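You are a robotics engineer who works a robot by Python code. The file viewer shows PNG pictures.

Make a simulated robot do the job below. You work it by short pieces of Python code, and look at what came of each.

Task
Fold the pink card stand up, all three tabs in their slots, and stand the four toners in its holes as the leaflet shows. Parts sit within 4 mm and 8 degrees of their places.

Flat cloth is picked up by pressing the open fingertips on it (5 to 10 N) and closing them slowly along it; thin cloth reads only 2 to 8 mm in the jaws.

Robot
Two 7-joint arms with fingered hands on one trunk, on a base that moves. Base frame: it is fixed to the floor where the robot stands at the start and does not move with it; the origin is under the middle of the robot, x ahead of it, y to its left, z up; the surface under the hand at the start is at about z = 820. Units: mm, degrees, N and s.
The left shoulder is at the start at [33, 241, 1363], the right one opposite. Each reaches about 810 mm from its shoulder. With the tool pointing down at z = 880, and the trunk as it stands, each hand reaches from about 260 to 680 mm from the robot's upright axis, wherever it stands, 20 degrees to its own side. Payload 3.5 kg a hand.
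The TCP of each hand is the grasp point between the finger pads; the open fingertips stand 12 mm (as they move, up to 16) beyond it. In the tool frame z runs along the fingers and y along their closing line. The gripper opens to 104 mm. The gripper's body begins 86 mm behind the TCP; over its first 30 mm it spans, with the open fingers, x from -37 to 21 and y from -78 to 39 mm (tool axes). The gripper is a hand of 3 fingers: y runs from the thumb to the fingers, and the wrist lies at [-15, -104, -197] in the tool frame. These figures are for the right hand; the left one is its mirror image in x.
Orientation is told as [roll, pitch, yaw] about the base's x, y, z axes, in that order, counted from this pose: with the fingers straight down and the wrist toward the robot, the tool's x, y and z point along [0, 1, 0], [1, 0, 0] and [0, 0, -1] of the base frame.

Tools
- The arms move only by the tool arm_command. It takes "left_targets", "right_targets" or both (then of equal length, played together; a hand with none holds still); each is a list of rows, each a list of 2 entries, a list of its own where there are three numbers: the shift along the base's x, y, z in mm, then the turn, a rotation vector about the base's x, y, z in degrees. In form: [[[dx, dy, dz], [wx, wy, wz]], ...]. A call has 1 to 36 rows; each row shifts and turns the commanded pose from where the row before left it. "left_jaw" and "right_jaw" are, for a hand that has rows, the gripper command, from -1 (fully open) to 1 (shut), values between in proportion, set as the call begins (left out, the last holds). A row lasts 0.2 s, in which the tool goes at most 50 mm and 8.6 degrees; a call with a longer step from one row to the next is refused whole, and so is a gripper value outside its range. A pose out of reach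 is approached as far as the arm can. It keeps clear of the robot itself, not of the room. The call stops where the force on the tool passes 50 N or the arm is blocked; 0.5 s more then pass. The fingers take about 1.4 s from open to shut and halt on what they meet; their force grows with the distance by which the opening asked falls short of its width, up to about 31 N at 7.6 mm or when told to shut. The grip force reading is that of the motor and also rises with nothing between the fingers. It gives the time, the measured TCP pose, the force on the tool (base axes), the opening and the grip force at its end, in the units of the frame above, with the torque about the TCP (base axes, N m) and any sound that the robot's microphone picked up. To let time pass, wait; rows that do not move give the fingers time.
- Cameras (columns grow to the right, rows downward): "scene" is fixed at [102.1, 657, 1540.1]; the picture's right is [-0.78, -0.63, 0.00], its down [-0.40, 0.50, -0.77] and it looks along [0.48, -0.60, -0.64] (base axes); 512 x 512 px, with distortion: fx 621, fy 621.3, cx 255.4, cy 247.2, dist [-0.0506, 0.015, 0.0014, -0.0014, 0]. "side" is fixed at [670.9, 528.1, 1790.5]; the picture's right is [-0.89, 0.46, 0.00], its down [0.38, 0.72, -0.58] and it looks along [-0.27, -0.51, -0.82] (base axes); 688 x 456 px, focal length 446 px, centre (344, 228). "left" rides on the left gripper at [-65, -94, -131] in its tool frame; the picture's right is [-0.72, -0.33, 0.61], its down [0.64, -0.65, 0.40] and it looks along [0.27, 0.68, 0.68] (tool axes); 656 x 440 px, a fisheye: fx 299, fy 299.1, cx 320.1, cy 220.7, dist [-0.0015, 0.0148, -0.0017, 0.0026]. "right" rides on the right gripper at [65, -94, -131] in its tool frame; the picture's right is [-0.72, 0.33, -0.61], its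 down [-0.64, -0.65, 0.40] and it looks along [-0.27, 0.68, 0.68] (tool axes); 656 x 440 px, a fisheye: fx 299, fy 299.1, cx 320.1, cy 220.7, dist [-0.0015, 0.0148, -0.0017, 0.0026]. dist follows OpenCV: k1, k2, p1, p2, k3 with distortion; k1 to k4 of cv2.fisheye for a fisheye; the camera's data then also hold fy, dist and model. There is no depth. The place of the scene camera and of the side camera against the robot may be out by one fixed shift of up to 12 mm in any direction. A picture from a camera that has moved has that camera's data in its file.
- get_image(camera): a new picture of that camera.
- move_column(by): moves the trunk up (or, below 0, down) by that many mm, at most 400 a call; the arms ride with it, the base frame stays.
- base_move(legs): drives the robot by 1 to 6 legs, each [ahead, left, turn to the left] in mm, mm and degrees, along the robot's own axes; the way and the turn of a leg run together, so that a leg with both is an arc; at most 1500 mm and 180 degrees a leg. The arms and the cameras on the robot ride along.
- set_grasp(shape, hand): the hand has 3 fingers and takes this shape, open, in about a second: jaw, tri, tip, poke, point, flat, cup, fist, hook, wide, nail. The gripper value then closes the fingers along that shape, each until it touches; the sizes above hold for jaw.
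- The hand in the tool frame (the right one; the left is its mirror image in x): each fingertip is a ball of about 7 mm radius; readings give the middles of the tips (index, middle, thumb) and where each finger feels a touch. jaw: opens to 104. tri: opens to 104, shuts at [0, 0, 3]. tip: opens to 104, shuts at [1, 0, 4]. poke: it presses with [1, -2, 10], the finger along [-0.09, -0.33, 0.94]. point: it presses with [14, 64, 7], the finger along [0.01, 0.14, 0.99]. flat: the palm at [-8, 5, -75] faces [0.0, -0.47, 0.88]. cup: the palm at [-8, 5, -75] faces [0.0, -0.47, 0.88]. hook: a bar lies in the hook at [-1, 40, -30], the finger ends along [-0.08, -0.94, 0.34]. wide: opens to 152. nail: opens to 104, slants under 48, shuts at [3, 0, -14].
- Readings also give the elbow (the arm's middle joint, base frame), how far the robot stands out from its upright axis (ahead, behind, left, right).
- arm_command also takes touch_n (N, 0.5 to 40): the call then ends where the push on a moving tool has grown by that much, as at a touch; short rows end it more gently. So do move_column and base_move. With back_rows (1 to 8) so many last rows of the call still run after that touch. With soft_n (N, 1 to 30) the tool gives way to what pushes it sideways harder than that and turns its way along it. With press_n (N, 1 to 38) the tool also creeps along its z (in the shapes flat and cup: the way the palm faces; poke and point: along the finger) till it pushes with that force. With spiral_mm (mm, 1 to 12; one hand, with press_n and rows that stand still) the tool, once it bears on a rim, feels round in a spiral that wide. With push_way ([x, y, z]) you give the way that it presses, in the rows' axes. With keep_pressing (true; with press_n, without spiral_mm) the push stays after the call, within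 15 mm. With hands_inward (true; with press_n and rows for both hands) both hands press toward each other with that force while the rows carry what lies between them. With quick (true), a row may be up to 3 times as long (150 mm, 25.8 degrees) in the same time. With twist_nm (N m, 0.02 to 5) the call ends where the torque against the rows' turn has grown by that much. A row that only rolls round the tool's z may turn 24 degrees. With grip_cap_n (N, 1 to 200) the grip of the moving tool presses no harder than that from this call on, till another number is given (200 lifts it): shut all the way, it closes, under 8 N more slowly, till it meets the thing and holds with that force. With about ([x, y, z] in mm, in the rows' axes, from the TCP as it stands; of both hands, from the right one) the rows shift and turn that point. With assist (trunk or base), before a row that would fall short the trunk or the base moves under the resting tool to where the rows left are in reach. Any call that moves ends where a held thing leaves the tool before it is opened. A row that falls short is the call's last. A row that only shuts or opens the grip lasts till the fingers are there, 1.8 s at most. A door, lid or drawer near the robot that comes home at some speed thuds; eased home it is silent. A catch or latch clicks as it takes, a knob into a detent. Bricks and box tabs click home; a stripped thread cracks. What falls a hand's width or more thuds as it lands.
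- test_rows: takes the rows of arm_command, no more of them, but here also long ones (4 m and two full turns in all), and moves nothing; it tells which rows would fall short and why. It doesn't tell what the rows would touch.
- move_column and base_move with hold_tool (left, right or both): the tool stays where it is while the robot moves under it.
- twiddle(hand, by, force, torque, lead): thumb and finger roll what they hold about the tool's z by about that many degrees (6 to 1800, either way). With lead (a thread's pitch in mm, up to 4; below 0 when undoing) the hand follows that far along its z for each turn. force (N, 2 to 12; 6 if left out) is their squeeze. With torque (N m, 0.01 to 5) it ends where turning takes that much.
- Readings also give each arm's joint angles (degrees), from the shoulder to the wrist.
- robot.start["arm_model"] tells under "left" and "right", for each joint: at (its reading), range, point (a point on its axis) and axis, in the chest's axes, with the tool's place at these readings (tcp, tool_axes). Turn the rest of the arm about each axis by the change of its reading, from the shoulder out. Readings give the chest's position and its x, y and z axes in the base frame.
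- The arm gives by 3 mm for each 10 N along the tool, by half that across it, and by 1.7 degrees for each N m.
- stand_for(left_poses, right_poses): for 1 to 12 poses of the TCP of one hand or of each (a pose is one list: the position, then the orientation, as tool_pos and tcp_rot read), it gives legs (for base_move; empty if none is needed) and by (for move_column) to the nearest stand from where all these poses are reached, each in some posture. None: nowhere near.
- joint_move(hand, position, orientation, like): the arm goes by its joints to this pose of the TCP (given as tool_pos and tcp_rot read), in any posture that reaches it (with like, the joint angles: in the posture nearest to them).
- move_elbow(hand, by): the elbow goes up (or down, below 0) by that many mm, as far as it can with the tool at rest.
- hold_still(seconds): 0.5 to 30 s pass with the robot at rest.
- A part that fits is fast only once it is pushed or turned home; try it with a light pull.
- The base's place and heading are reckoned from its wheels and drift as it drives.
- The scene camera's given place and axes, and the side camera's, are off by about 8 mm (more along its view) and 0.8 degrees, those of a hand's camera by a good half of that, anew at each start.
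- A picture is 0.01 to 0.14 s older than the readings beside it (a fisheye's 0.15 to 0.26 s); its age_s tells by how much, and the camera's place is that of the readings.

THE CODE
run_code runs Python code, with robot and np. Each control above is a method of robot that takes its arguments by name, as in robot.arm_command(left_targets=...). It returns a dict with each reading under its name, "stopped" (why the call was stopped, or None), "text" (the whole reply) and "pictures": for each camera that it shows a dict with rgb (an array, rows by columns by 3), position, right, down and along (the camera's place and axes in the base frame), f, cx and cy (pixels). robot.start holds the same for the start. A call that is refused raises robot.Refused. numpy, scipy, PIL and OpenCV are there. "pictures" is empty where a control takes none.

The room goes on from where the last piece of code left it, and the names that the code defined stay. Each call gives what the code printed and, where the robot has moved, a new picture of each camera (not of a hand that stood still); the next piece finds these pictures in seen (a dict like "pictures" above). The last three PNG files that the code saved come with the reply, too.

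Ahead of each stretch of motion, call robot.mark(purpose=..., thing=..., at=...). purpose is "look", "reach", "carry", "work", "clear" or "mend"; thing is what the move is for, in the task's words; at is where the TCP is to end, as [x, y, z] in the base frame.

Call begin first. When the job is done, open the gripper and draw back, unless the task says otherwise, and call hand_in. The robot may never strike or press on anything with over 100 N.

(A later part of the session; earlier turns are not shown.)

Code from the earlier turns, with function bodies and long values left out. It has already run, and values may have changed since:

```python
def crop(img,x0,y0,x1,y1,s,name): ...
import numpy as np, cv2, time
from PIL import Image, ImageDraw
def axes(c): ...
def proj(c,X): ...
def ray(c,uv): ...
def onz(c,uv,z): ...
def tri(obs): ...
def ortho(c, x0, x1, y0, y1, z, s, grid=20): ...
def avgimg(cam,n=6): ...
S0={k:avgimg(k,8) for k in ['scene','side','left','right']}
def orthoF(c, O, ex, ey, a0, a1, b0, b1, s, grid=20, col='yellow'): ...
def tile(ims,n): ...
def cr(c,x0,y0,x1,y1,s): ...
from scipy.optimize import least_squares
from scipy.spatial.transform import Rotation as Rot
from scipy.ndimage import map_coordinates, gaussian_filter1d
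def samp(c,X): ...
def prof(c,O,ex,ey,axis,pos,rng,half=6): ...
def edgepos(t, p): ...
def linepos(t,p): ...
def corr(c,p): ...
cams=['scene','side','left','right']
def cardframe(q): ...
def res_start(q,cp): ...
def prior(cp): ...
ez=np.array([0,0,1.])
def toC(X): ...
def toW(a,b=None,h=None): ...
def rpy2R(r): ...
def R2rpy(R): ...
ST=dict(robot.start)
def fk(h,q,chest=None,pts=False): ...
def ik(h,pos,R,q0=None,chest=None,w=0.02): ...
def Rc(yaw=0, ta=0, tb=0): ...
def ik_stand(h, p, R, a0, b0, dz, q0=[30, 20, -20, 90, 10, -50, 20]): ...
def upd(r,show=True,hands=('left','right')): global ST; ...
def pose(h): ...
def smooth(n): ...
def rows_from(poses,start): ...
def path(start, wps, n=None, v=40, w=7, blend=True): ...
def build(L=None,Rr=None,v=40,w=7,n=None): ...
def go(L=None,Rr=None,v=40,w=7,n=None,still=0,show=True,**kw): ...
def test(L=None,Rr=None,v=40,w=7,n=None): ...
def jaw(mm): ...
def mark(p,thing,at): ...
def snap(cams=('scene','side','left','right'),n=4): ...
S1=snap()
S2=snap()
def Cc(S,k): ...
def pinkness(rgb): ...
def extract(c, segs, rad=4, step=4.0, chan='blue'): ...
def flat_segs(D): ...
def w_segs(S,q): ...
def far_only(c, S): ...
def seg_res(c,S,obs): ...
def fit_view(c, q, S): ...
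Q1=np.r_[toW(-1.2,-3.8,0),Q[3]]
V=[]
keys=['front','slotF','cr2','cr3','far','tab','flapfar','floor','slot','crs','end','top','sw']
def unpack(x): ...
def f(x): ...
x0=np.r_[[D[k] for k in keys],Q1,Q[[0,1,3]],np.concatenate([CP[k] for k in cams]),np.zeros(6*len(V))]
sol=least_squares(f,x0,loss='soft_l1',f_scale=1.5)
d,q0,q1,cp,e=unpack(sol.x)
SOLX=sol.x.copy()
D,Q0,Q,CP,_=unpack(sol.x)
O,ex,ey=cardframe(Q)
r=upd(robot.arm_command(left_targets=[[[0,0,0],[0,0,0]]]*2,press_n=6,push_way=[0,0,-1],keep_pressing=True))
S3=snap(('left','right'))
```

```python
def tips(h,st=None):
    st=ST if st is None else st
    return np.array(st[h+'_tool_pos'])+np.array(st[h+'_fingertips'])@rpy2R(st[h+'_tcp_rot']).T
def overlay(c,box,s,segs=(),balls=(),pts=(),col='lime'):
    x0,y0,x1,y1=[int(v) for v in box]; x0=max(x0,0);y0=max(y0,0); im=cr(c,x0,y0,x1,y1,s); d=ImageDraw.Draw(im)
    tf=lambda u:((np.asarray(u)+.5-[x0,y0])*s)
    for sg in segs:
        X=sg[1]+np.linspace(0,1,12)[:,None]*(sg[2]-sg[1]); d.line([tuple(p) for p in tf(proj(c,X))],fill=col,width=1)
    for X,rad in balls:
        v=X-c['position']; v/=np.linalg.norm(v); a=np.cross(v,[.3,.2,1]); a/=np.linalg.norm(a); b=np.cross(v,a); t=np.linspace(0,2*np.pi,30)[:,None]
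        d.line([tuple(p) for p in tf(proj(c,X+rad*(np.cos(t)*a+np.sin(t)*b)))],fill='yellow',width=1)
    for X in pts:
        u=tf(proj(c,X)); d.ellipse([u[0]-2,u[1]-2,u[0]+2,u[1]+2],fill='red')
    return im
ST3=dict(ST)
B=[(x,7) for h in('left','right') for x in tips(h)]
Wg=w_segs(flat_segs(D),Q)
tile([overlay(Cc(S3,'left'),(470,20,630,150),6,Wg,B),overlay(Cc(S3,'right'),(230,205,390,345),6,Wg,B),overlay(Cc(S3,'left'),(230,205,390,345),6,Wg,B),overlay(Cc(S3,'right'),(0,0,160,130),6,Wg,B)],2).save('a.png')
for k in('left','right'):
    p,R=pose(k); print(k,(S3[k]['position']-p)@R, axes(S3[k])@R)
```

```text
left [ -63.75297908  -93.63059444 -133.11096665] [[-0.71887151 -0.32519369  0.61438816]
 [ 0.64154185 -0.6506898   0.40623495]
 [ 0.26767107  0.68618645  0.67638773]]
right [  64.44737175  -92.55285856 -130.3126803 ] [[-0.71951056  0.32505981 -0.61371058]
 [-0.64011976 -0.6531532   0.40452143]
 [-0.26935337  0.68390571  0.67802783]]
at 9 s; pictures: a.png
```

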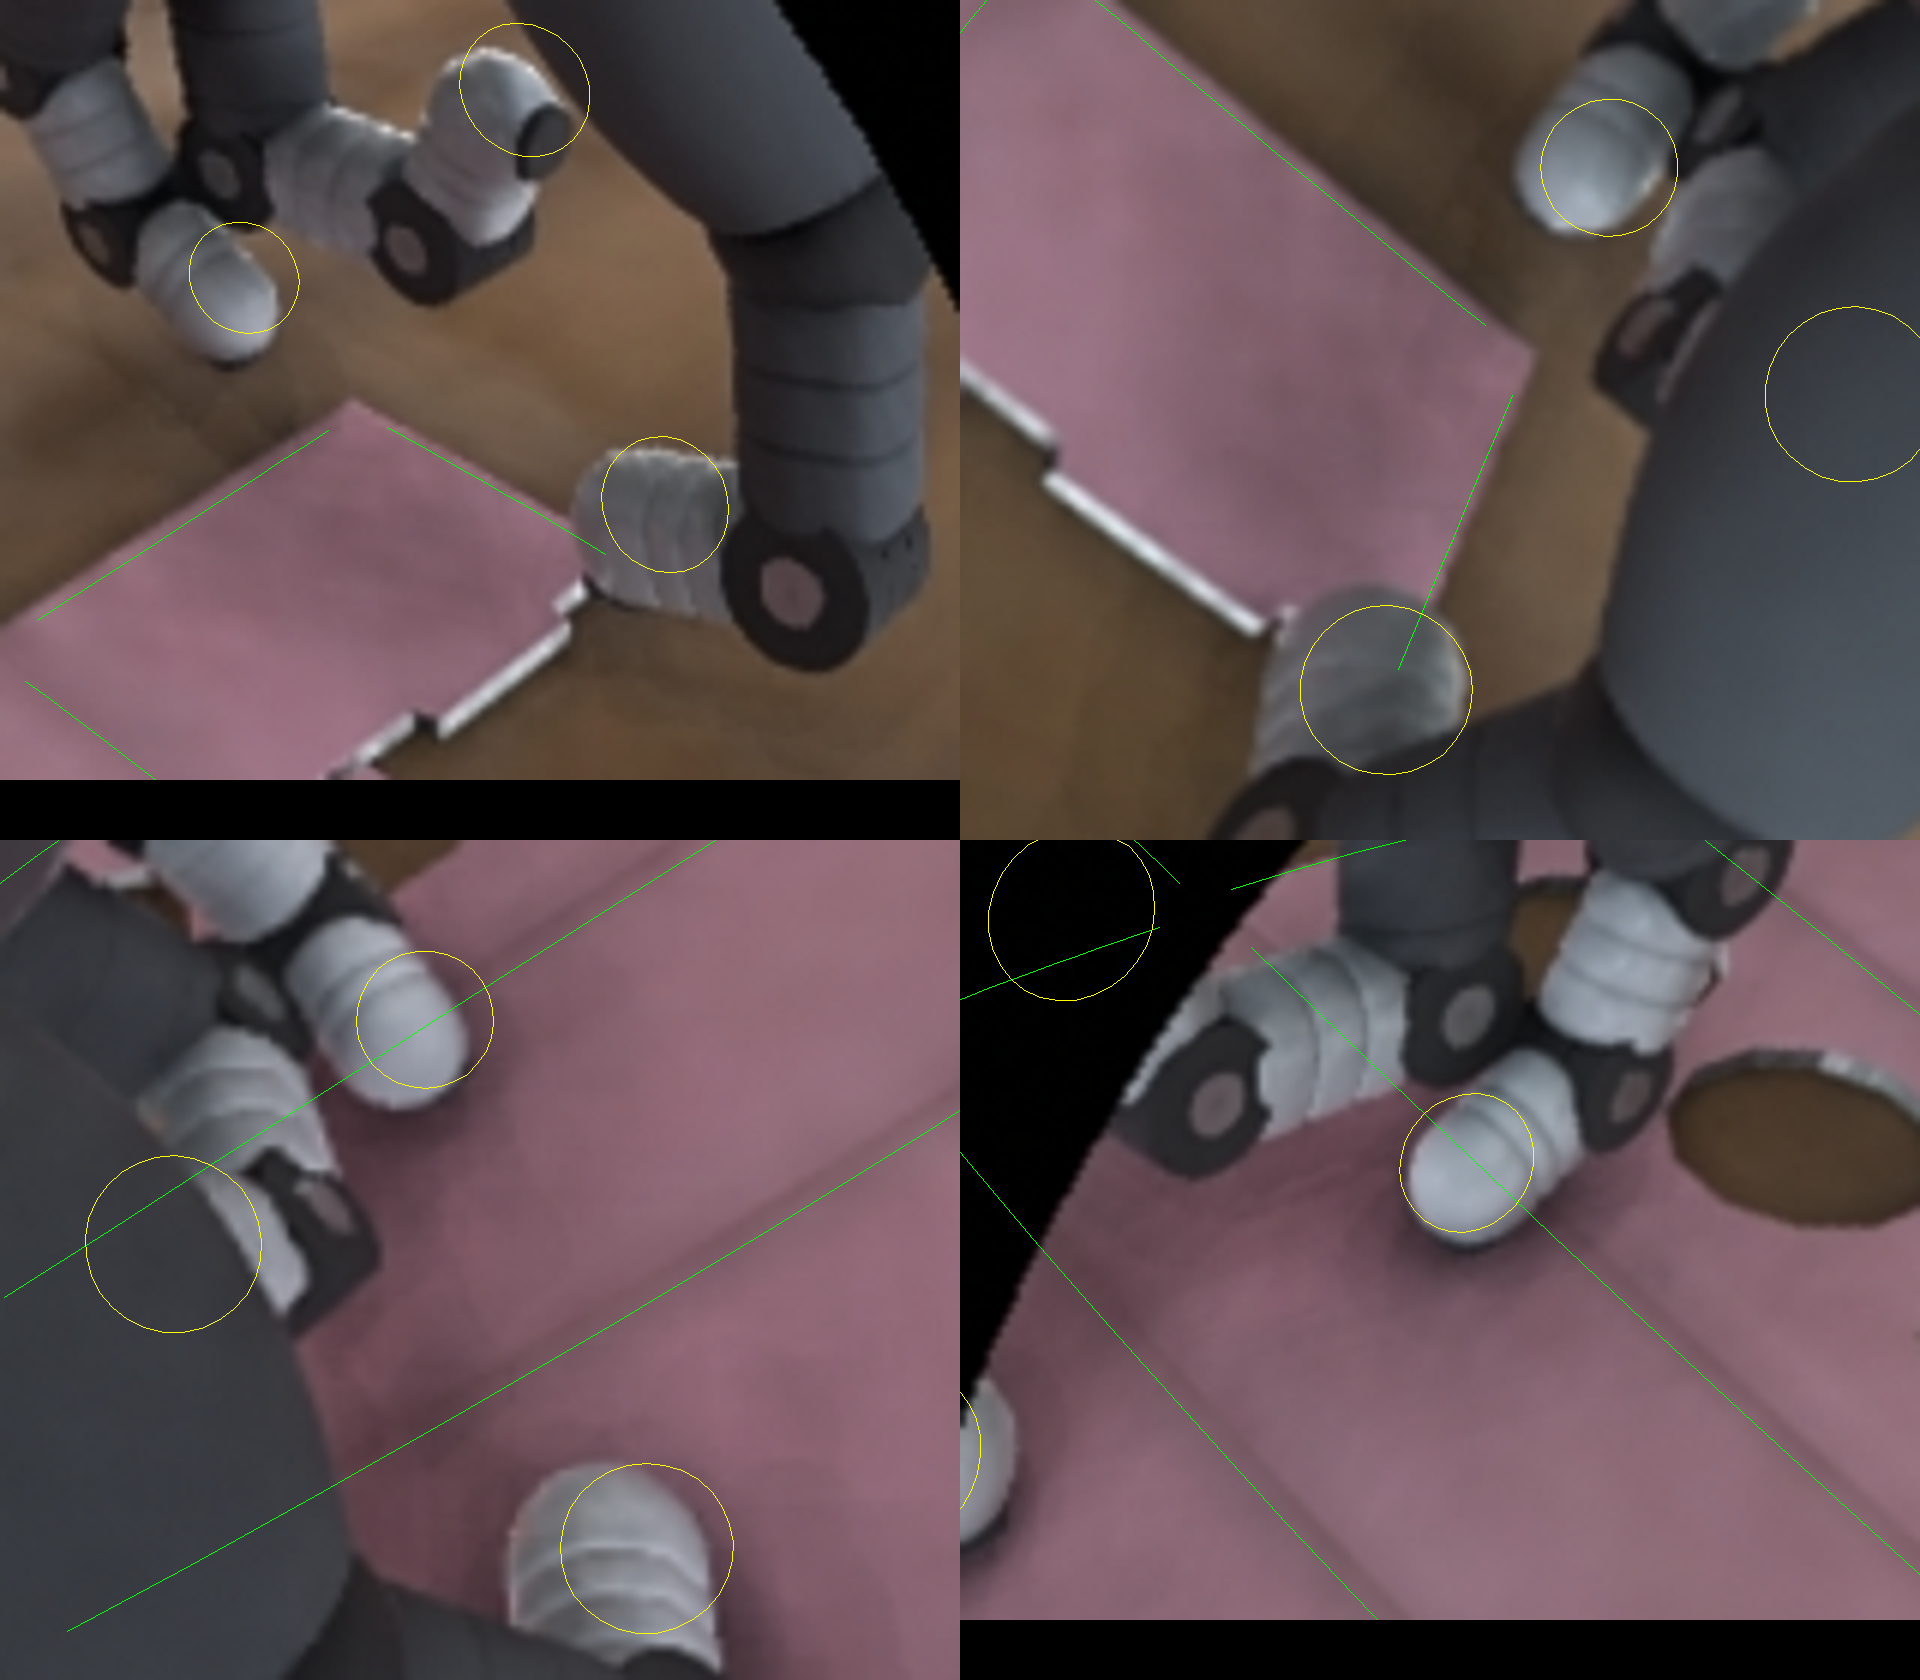

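```python
def px(box,s,u): return np.array(box[:2])+np.array(u)/s-.5
tL,tR=tips('left',ST3),tips('right',ST3)
TIP=[('left',tR[0],px((470,20),6,(226,310))),('left',tR[2],px((470,20),6,(645,525))),('left',tR[1],px((470,20),6,(497,110))),
 ('right',tR[0],px((230,205),6,(622,170))),('right',tR[2],px((230,205),6,(408,680))),
 ('left',tL[0],px((230,205),6,(402,203))),('left',tL[2],px((230,205),6,(605,715))),('right',tL[0],px((0,0),6,(510,338)))]
V=V[:8]
for k in('left','right'):
    obs,p,e=fit_view(Cc(S3,k),Q,flat_segs(D)); V.append(('3',k,S3[k],obs)); print(k,len(obs),np.round(p,2),round(e,2))
def prior(cp):
    r=[]
    for k in cams:
        s=[7,7,10,.7,.7,.7] if k in('scene','side') else [3.5,3.5,4,.45,.45,.45]
        r+=list(cp[k]/np.array(s))
    return r
def f(x):
    d,q0,q1,cp,e=unpack(x); S=flat_segs(d); r=[]
    for i,(nm,k,c,obs) in enumerate(V):
        r.append(seg_res(corr(c,cp[k]+e[i]),w_segs(S,q0 if nm=='0' else q1),obs)/1.0)
    for k,X,u in TIP:
        r.append((proj(corr(S3[k],cp[k]+e[8 if k=='left' else 9]),X)-u)/1.5)
    return np.r_[np.concatenate(r),prior(cp),(e/np.array([.7,.7,.7,.12,.12,.12])).ravel(),(q1[2]-823.3)/.7,(q0-q1)[[0,1]]/5,(x[:len(keys)]-[D[k] for k in keys])/4]
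sol=least_squares(f,np.r_[SOLX,np.zeros(12)],loss='soft_l1',f_scale=2.5); d,q0,q1,cp,e=unpack(sol.x)
print({k:round(float(v),1) for k,v in d.items()}); print(q0,q1); print({k:np.round(v,2) for k,v in cp.items()}); print(np.round(e,2))
print([np.round(proj(corr(S3[k],cp[k]+e[8 if k=='left' else 9]),X)-u,1) for k,X,u in TIP])
```

```text
left 378 [ 2.13  1.1   1.75 -0.09  0.    0.07] 0.08
right 331 [-1.09  0.97 -0.2  -0.08  0.01  0.02] 0.07
{'front': -0.8, 'slotF': 17.4, 'cr1': 86.5, 'cr2': 132.3, 'cr3': 203.0, 'far': 249.2, 'tab': 252.3, 'flapfar': 131.7, 'flapnear': 88.0, 'floor': 123.4, 'slot': 105.2, 'crs': 105.2, 'end': 173.3, 'top': 108.3, 'sw': 2.4, 's0': 31.5, 's1': 62.5, 'sF': 31.3}
[467.74878241  58.63403359 822.29700877  12.43225333] [466.2401512   54.91382098 822.29700877  12.20099274]
{'scene': array([  2.02,   0.88, -13.27,   0.12,   0.55,  -0.34]), 'side': array([ 3.42, -0.6 ,  3.21, -0.14, -0.15,  0.32]), 'left': array([ 1.99, -3.42, -1.7 ,  0.23,  0.44,  0.11]), 'right': array([ 5.17, -0.04, -5.29, -0.16, -0.3 , -0.21])}
[[ 0.02  0.01 -0.06  0.    0.02 -0.01]
 [ 0.03 -0.01  0.02 -0.   -0.    0.01]
 [-0.04 -0.15 -0.23 -0.07 -0.01  0.01]
 [ 0.03 -0.1   0.04 -0.   -0.   -0.02]
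 [-0.13 -0.26  0.4   0.04  0.    0.03]
 [-0.81  0.22  1.1   0.08 -0.03  0.02]
 [-0.77 -0.09 -1.14  0.07  0.06 -0.07]
 [ 1.21 -0.36 -0.82 -0.04 -0.01 -0.02]
 [ 1.13  0.38  0.82 -0.03 -0.02  0.03]
 [-0.12  0.23 -0.38 -0.04  0.03  0.01]]
[array([-0.1, -1.7]), array([-0.5,  0.6]), array([1.1, 0.7]), array([ 0.3, -1.1]), array([-1.5, -1.3]), array([ 0.9, -0.8]), array([2.3, 1.2]), array([0.7, 0.2])]
at 9 s; pictures: none, as the robot has not moved
```

```python
SOLX=sol.x.copy(); D,Q0,Q,CP,EV=unpack(sol.x); Q=Q.copy(); O,ex,ey=cardframe(Q)
print(np.round(toC(pose('right')[0]),1))
Z=[[0,0,0],[0,0,0]]
mark('reach','right side flap',toW(110,-165.5,-7))
a=build(None,[(toW(110,-165.5,-2),Rc(0))],n=1); a['right_targets']+=[Z]
r=upd(robot.arm_command(**a,press_n=3),hands=('right',))
mark('work','right side flap: nails under its end',toW(110,-165.5,-7))
r=upd(robot.arm_command(right_targets=[Z]*3,right_jaw=1,grip_cap_n=5,press_n=3))
S4=snap(('left','right'))
tile([cr(S4['left'],470,20,630,150,6),cr(S4['right'],230,205,390,345,6)],2).save('a.png')
```

```text
[ 111.6 -163.3    1.1]
t 10.0 stopped: None
  right C [ 109.1 -165.5   -3.9] rot [-0.1, -0.1, 12.4] F [-1.2  0.2 -0.4] gap 48.8 grip 0.1 tips [[1.5, 31.2, -14.2], [-9.4, -3.8, -47.1], [1.6, -31.2, -13.7]]
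   left_still pressing with : 6
   left_touch : [None, None, [2.0, -27.5, -6.4]]
   right joints allow a turn about the tool's z of : [50.0, -150.0]
t 12.9 stopped: None
  left C [91.2 27.6 -4.4] rot [-12.3, 0.1, 12.2] F [0.1 0.9 6.4] gap 47.8 grip 0.1 tips [[-0.7, 30.9, -13.4], [9.5, -4.2, -47.4], [-1.0, -31.9, -13.4]]
  right C [ 110.2 -166.    -6.5] rot [0.0, -0.2, 12.4] F [ 1.  -0.2  2.9] gap 0.2 grip 4.8 tips [[4.5, 3.7, -13.2], [-9.4, -4.3, -49.0], [1.5, -7.4, -15.0]]
   left_mean force : [-0.47, 0.97, 5.57]
   left_still pressing with : 6
   left_touch : [None, None, [3.3, -27.2, -6.3]]
   right_mean force : [0.11, -0.25, 1.83]
   right joints allow a turn about the tool's z of : [50.0, -140.0]
at 13 s; pictures: scene, right, side, a.png
```

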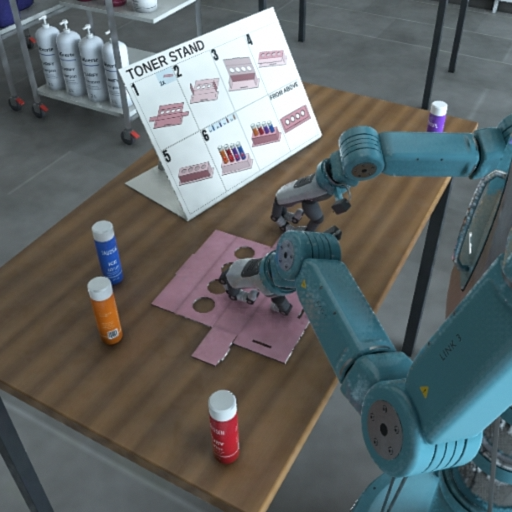

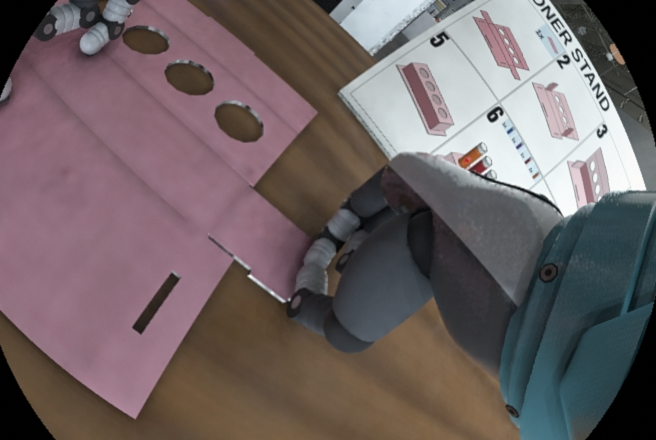

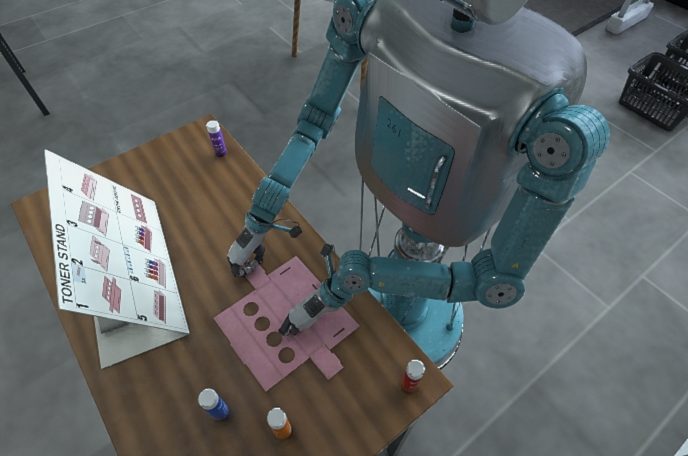

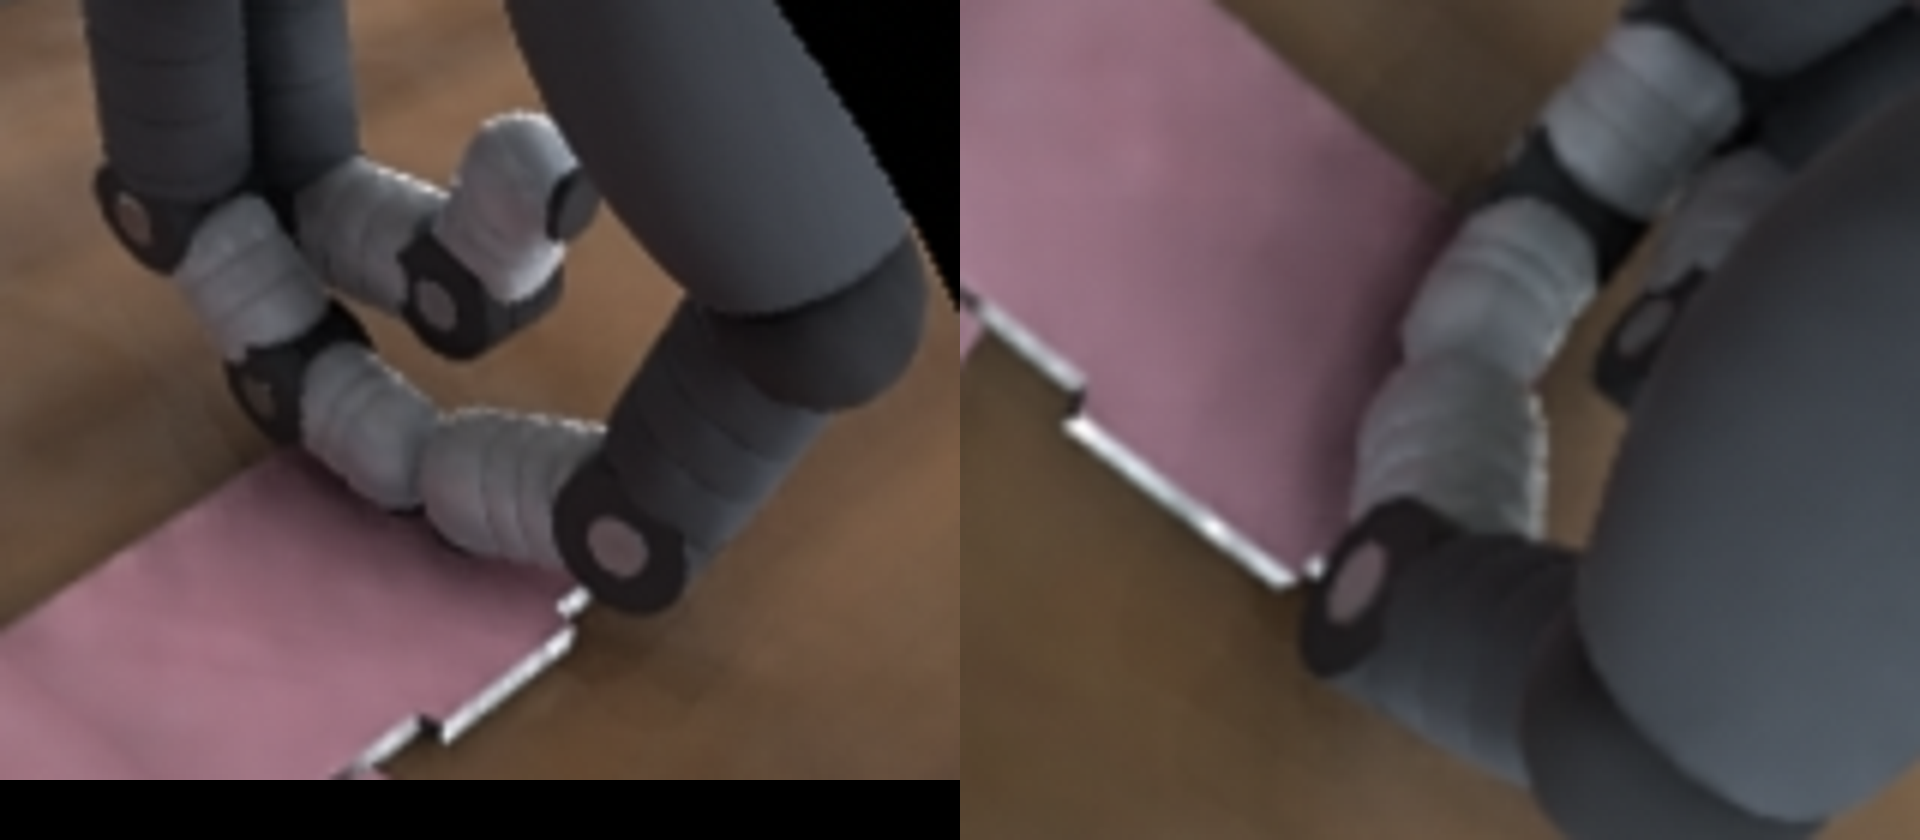

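```python
mark('mend','right side flap: nails closed above it, reopen',toW(110,-166,-8))
r=upd(robot.arm_command(right_targets=[[[0,0,4],[0,0,0]]]+[Z]*4,right_jaw=jaw(48),grip_cap_n=200),hands=('right',))
if r['right_finger_gap']>45:
    r=upd(robot.arm_command(right_targets=[[[0,0,-4],[0,0,0]]]+[Z]*6,press_n=3),hands=('right',))
S4=snap(('left','right'))
tile([cr(S4['left'],470,20,630,150,6),cr(S4['right'],230,205,390,345,6)],2).save('a.png')
```

```text
t 14.1 stopped: None
  right C [ 109.7 -166.2   -4.1] rot [0.0, -0.1, 12.4] F [ 0.1 -0.6 -0.5] gap 47.7 grip 0.1 tips [[1.2, 30.9, -13.0], [-9.1, -3.1, -46.7], [1.5, -31.9, -14.9]]
   left_mean force : [-0.35, 0.52, 5.93]
   left_still pressing with : 6
   left_touch : [None, None, [2.4, -27.1, -6.5]]
   right_mean force : [0.01, 0.28, -0.1]
   right joints allow a turn about the tool's z of : [50.0, -150.0]
t 15.7 stopped: None
  right C [ 109.5 -165.7   -7.6] rot [0.0, -0.1, 12.4] F [ 0.4 -0.2  2.9] gap 48.1 grip 0.2 tips [[1.2, 30.9, -13.0], [-9.1, -3.1, -46.7], [0.0, -32.4, -14.3]]
   left_mean force : [0.09, 0.65, 5.94]
   left_still pressing with : 6
   left_touch : [None, None, [2.9, -26.8, -5.7]]
   right_mean force : [-0.75, -0.34, 3.46]
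   right_touch : [None, None, [-2.6, -27.2, -6.4]]
   right joints allow a turn about the tool's z of : [50.0, -140.0]
at 16 s; pictures: scene, right, side, a.png
```

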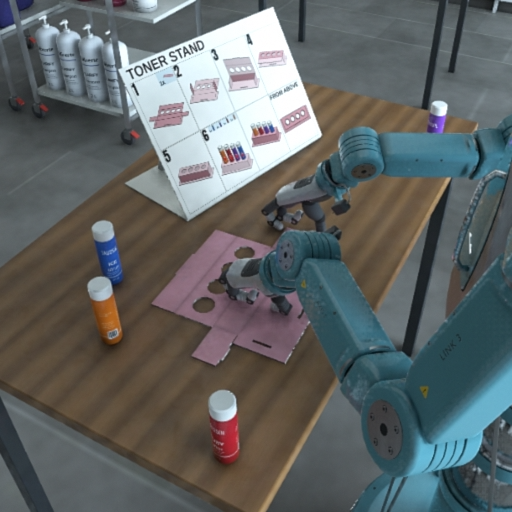

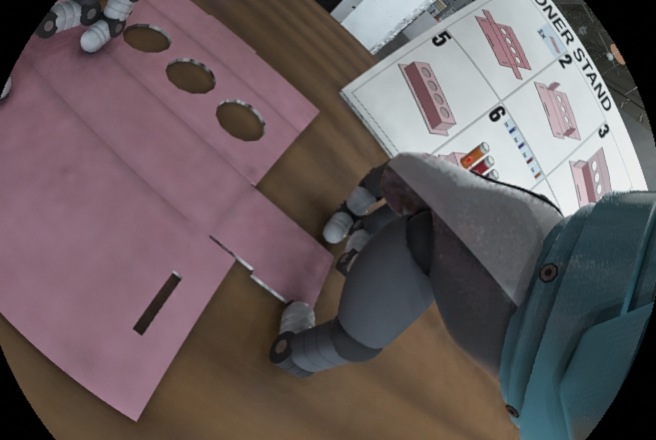

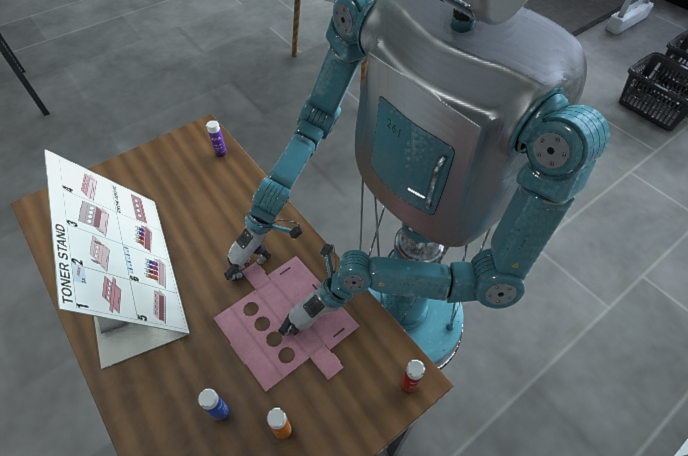

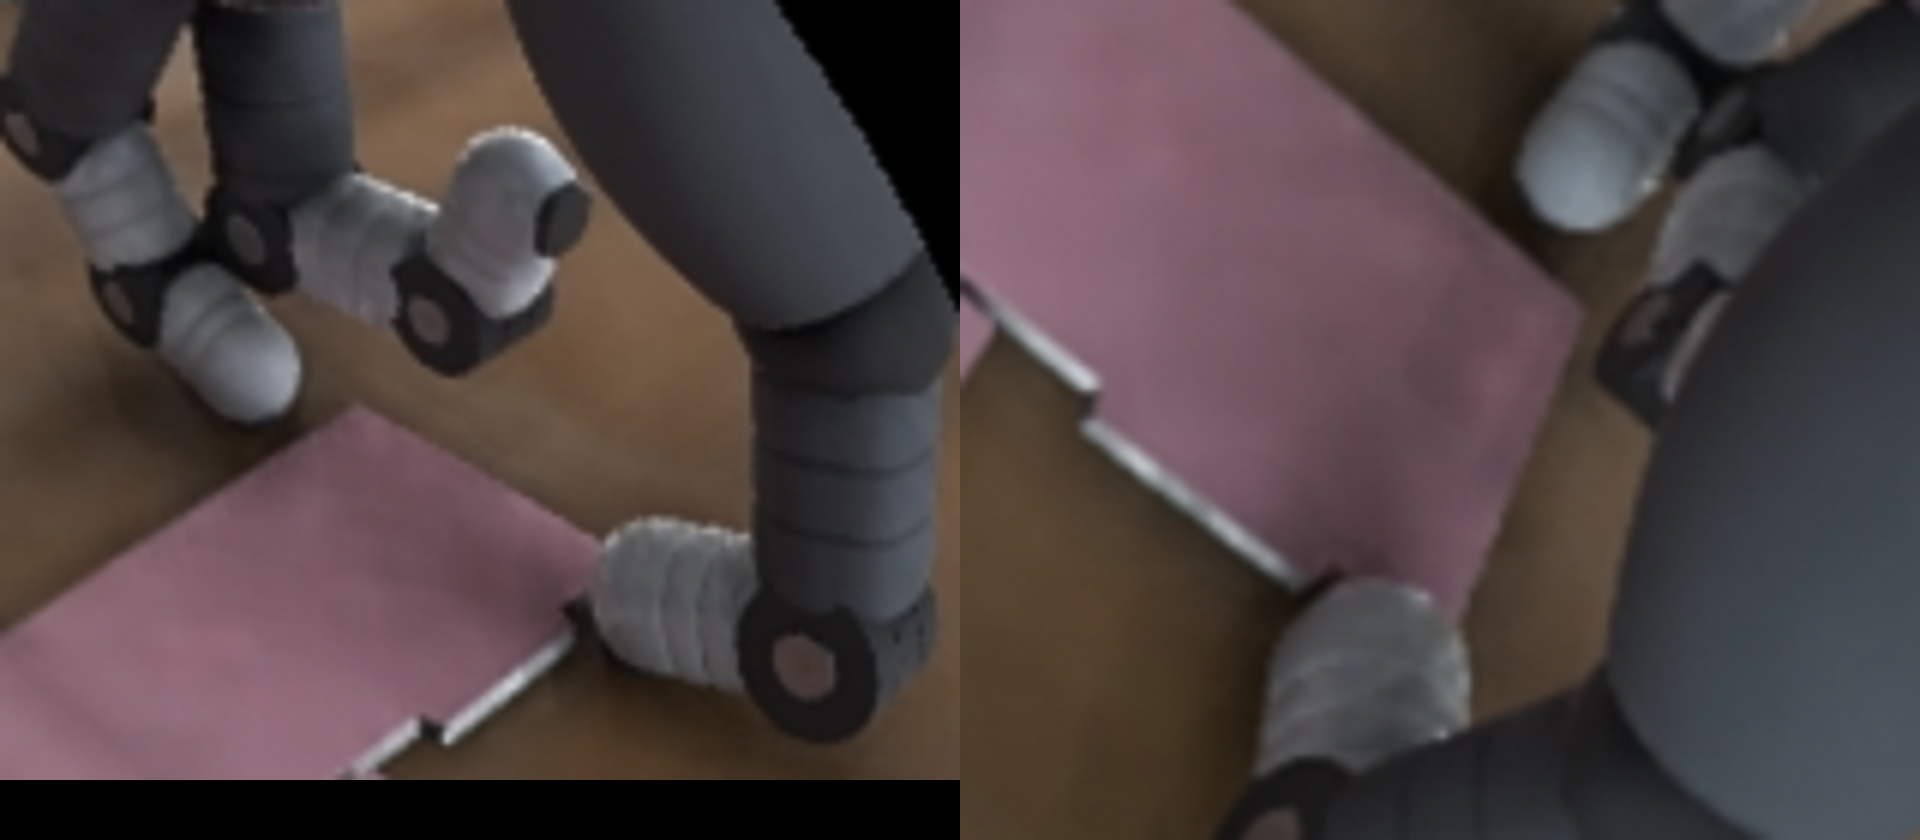

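```python
mark('work','right side flap: nails under its end',toW(110,-165.5,-8))
r=upd(robot.arm_command(right_targets=[[[0,0,0],[float(x) for x in ey*1.0]]]+[Z]*2,press_n=4),hands=('right',)); print(r['right_ft_torque'])
if r.get('right_touch',[None])[0] is not None:
    r=upd(robot.arm_command(right_targets=[Z]*3,right_jaw=1,grip_cap_n=5,press_n=3),hands=('right',))
S4=snap(('left','right'))
tile([cr(S4['left'],470,20,630,150,6),cr(S4['right'],230,205,390,345,6)],2).save('a.png')
```

```text
t 16.6 stopped: None
  right C [ 109.7 -165.    -7.8] rot [0.1, 0.7, 12.5] F [-0.8 -0.3  3.3] gap 47.9 grip 0.1 tips [[1.2, 30.9, -13.0], [-9.1, -3.1, -46.7], [0.6, -31.3, -13.8]]
   left_mean force : [-1.07, 1.33, 5.86]
   left_still pressing with : 6
   left_touch : [None, None, [1.0, -27.2, -5.7]]
   right_mean force : [-0.23, -0.4, 4.04]
   right_touch : [[4.4, 28.0, -7.4], None, [-2.4, -27.2, -6.5]]
   right joints allow a turn about the tool's z of : [50.0, -140.0]
[0.01, 0.01, -0.01]
t 17.7 stopped: None
  right C [ 109.3 -165.2   -7.9] rot [0.1, 0.8, 12.5] F [-1.1 -1.   3.5] gap 36.6 grip 4.5 tips [[1.9, 24.7, -14.1], [-8.7, -3.6, -48.8], [1.5, -27.1, -14.8]]
   left_mean force : [-0.28, 1.29, 6.01]
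   left_still pressing with : 6
   left_touch : [None, None, [2.0, -26.6, -6.3]]
   right_mean force : [0.88, -0.64, 2.4]
   right_touch : [[0.9, 19.5, -9.6], None, [-2.4, -22.7, -7.0]]
   right joints allow a turn about the tool's z of : [50.0, -140.0]
at 18 s; pictures: scene, right, side, a.png
```

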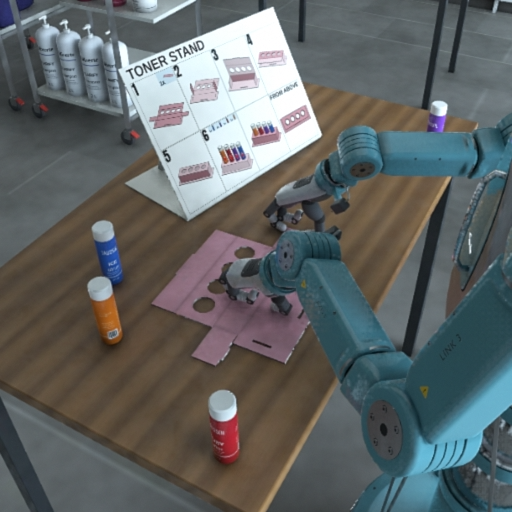

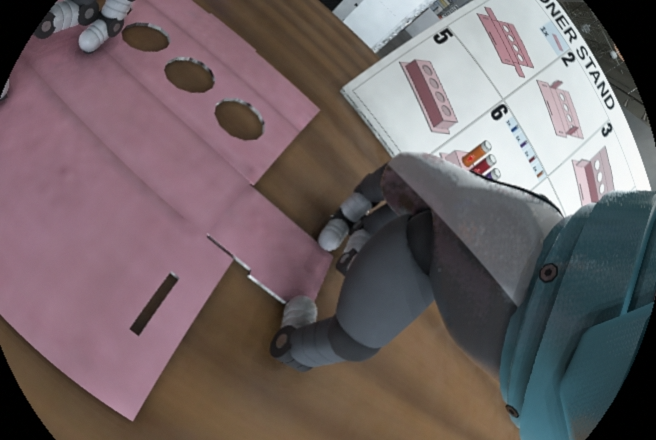

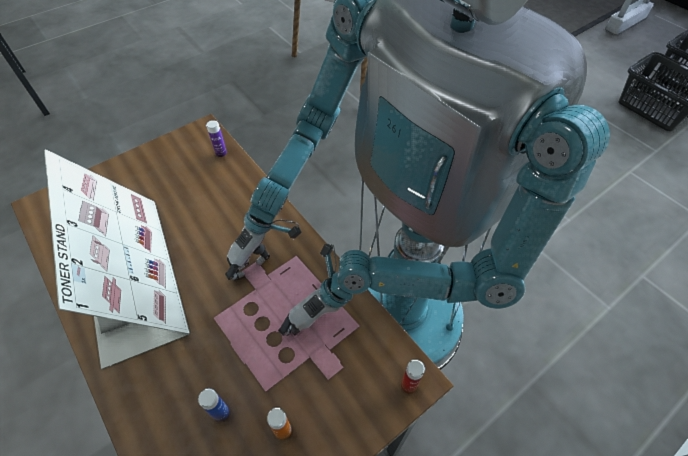

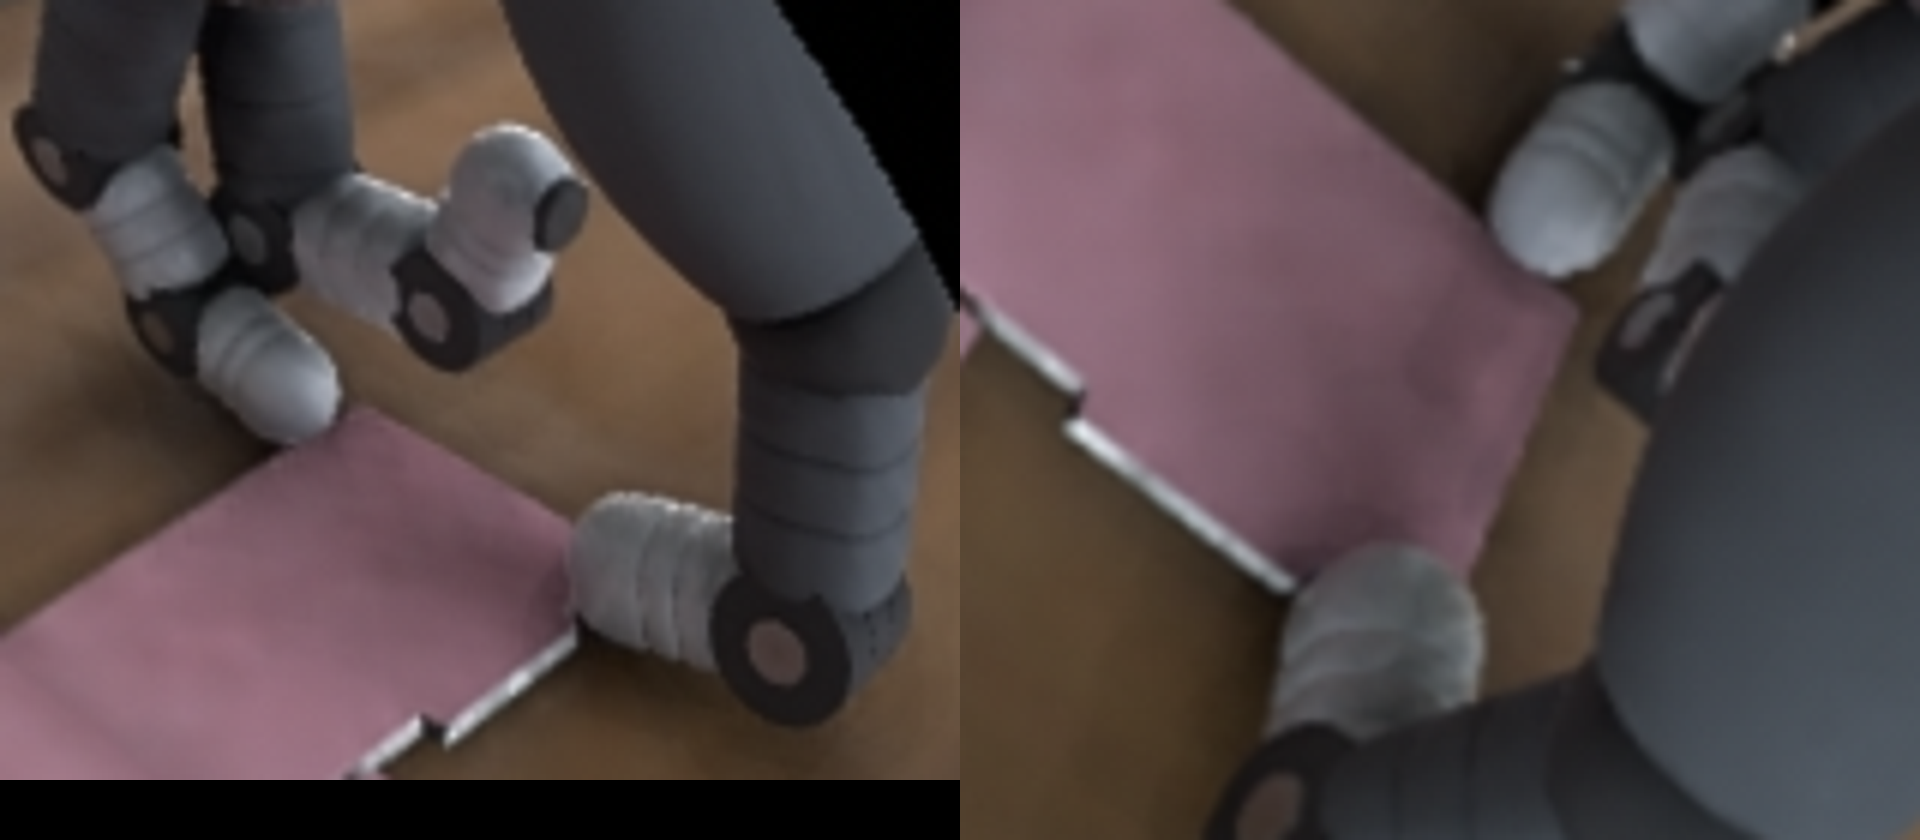

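```python
def arc_flap(h,th0,th1,s,step=9,tilt=0):
    sg=1 if h=='left' else -1
    p,R=pose(h); n=int(np.ceil(abs(th1-th0)/step)); out=[]
    off=np.array([0,0,-7.5]) # grip point in tool frame
    g0=p+R@off
    for i,t in enumerate(np.linspace(th0,th1,n+1)[1:]):
        g=g0+sg*s*(np.cos(np.radians(t))-np.cos(np.radians(th0)))*ey+s*(np.sin(np.radians(t))-np.sin(np.radians(th0)))*ez
        Rn=Rot.from_rotvec(-sg*ex*np.radians(tilt*(i+1)/n)).as_matrix()@R
        out.append((g-Rn@off,Rn))
    return rows_from(out,(p,R))
mark('work','fold the right side flap up',toW(110,-95,52))
r=upd(robot.arm_command(right_targets=arc_flap('right',0,35,60.5,7)),hands=('right',))
S5=snap(('left','right'),2)
tile([cr(S5['left'],440,0,640,200,4.5),cr(S5['right'],190,180,390,380,4.5)],2).save('a.png')
```

```text
t 19.1 stopped: None
  right C [ 109.8 -154.4   25.9] rot [0.1, 0.8, 12.5] F [ 0.5 -0.5 -0.4] gap 36.5 grip 3.0 tips [[0.5, 24.8, -13.6], [-9.0, -3.0, -54.2], [1.5, -27.1, -14.8]]
   left_still pressing with : 6
   left_touch : [None, None, [3.0, -26.2, -5.8]]
   right_touch : [[-3.1, 21.4, -9.1], None, [-2.9, -21.4, -8.3]]
   right joints allow a turn about the tool's z of : [60.0, -160.0]
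at 19 s; pictures: scene, right, side, a.png
```

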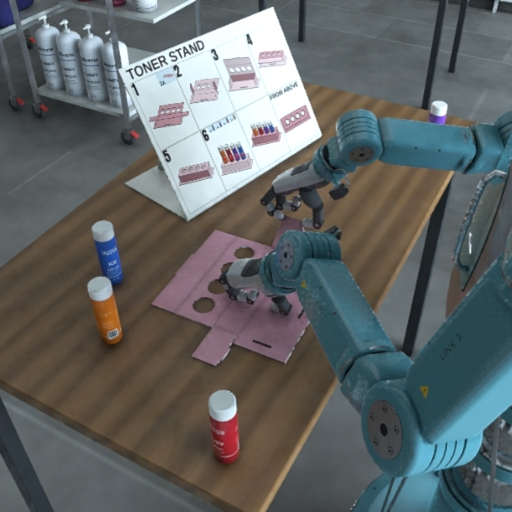

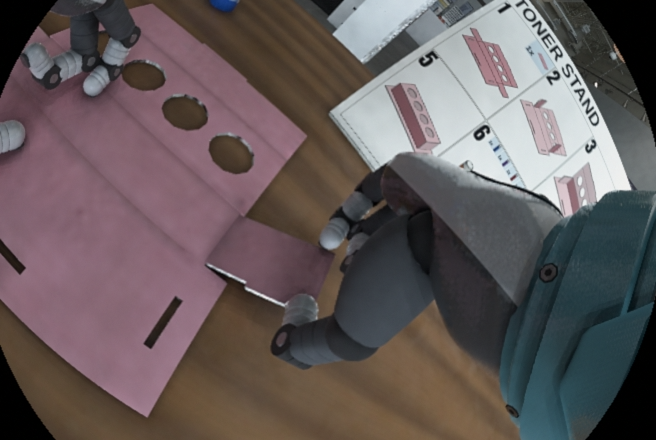

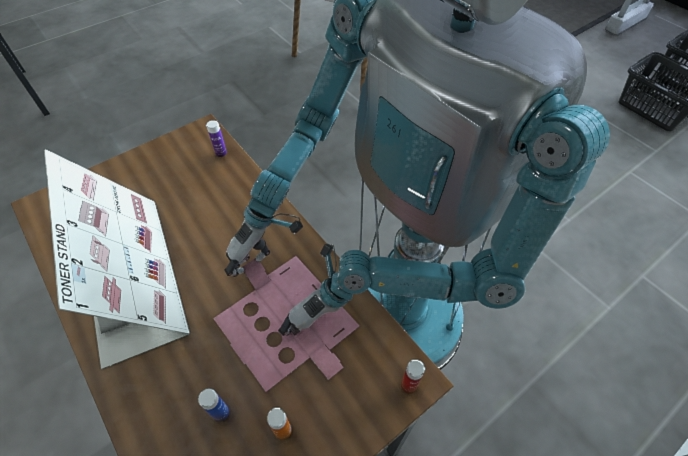

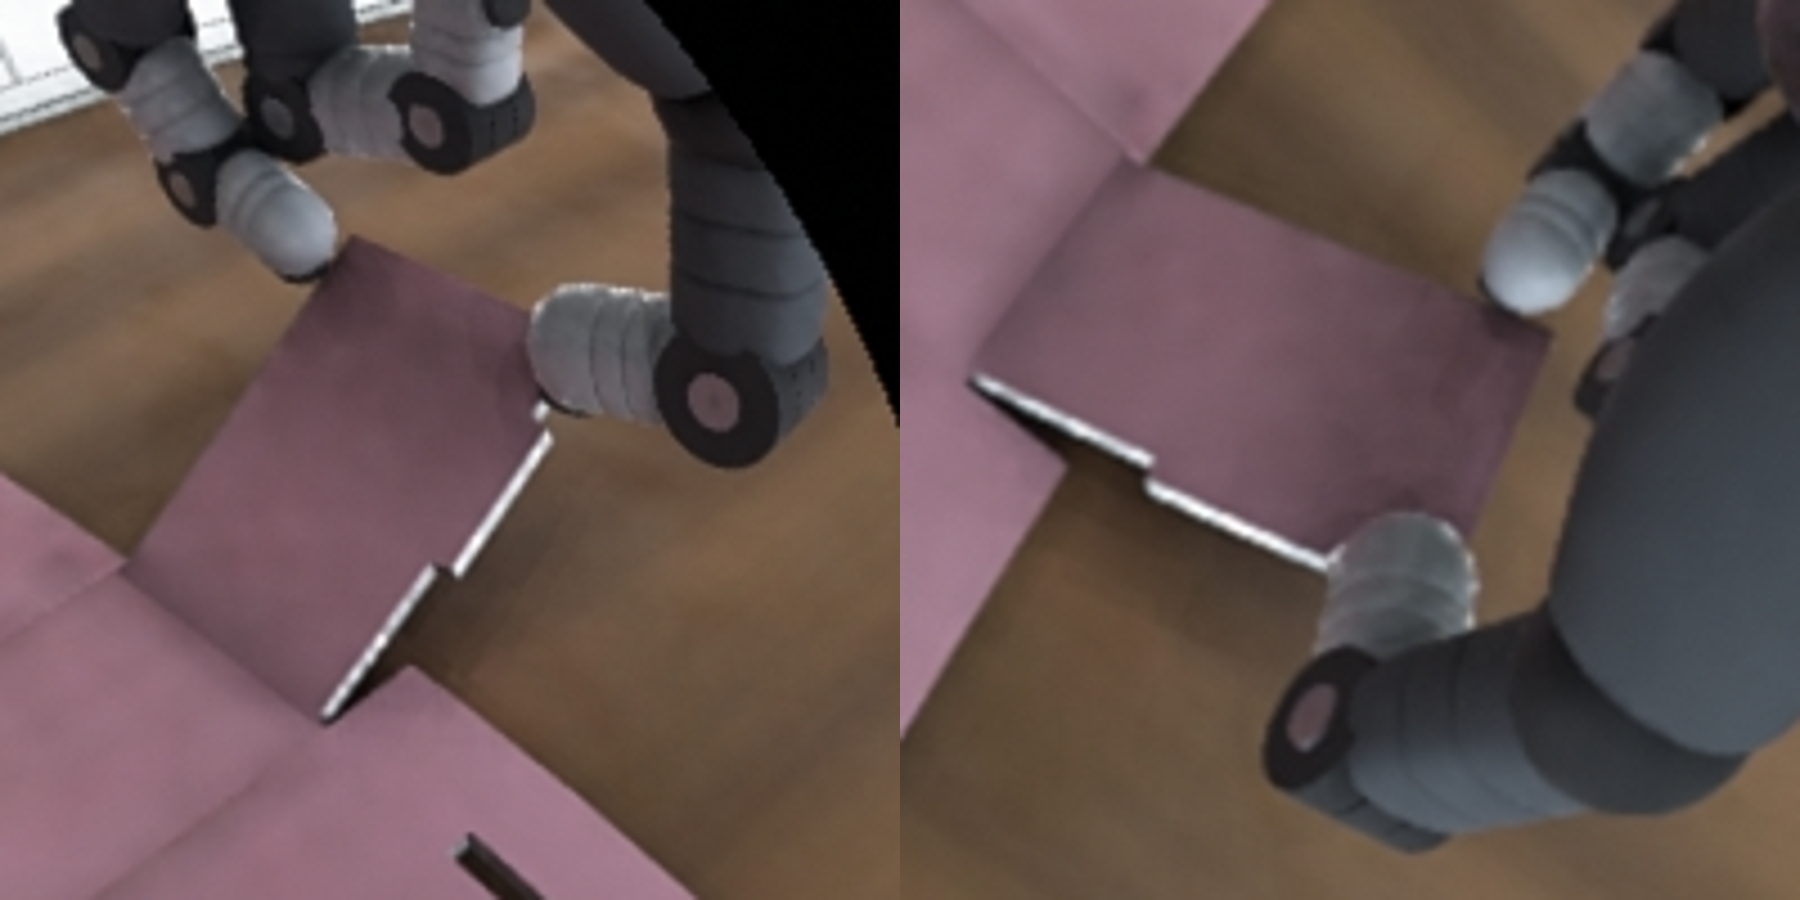

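```python
r=upd(robot.arm_command(right_targets=arc_flap('right',35,75,61.5,8)),hands=('right',))
S5=snap(('left','right'),2)
tile([cr(S5['left'],400,0,600,200,4.5),cr(S5['right'],190,180,390,380,4.5)],2).save('a.png')
```

```text
t 20.2 stopped: stopped in row 4 (right hand): the held thing left the tool; the commanded pose is now the measured one
  right C [ 110.2 -144.1   37.1] rot [0.1, 0.8, 12.5] F [-0.4 -0.5  0.4] gap 26.6 grip 0.2 tips [[1.4, 18.1, -14.6], [-8.5, -4.7, -47.1], [1.6, -21.7, -14.3]]
   left_still pressing with : 6
   left_touch : [None, None, [2.4, -27.3, -5.9]]
   right joints allow a turn about the tool's z of : [50.0, -200.0]
   stopped in row 4 (right hand) : the held thing left the tool; the commanded pose is now the measured one
at 21 s; pictures: scene, right, side, a.png
```

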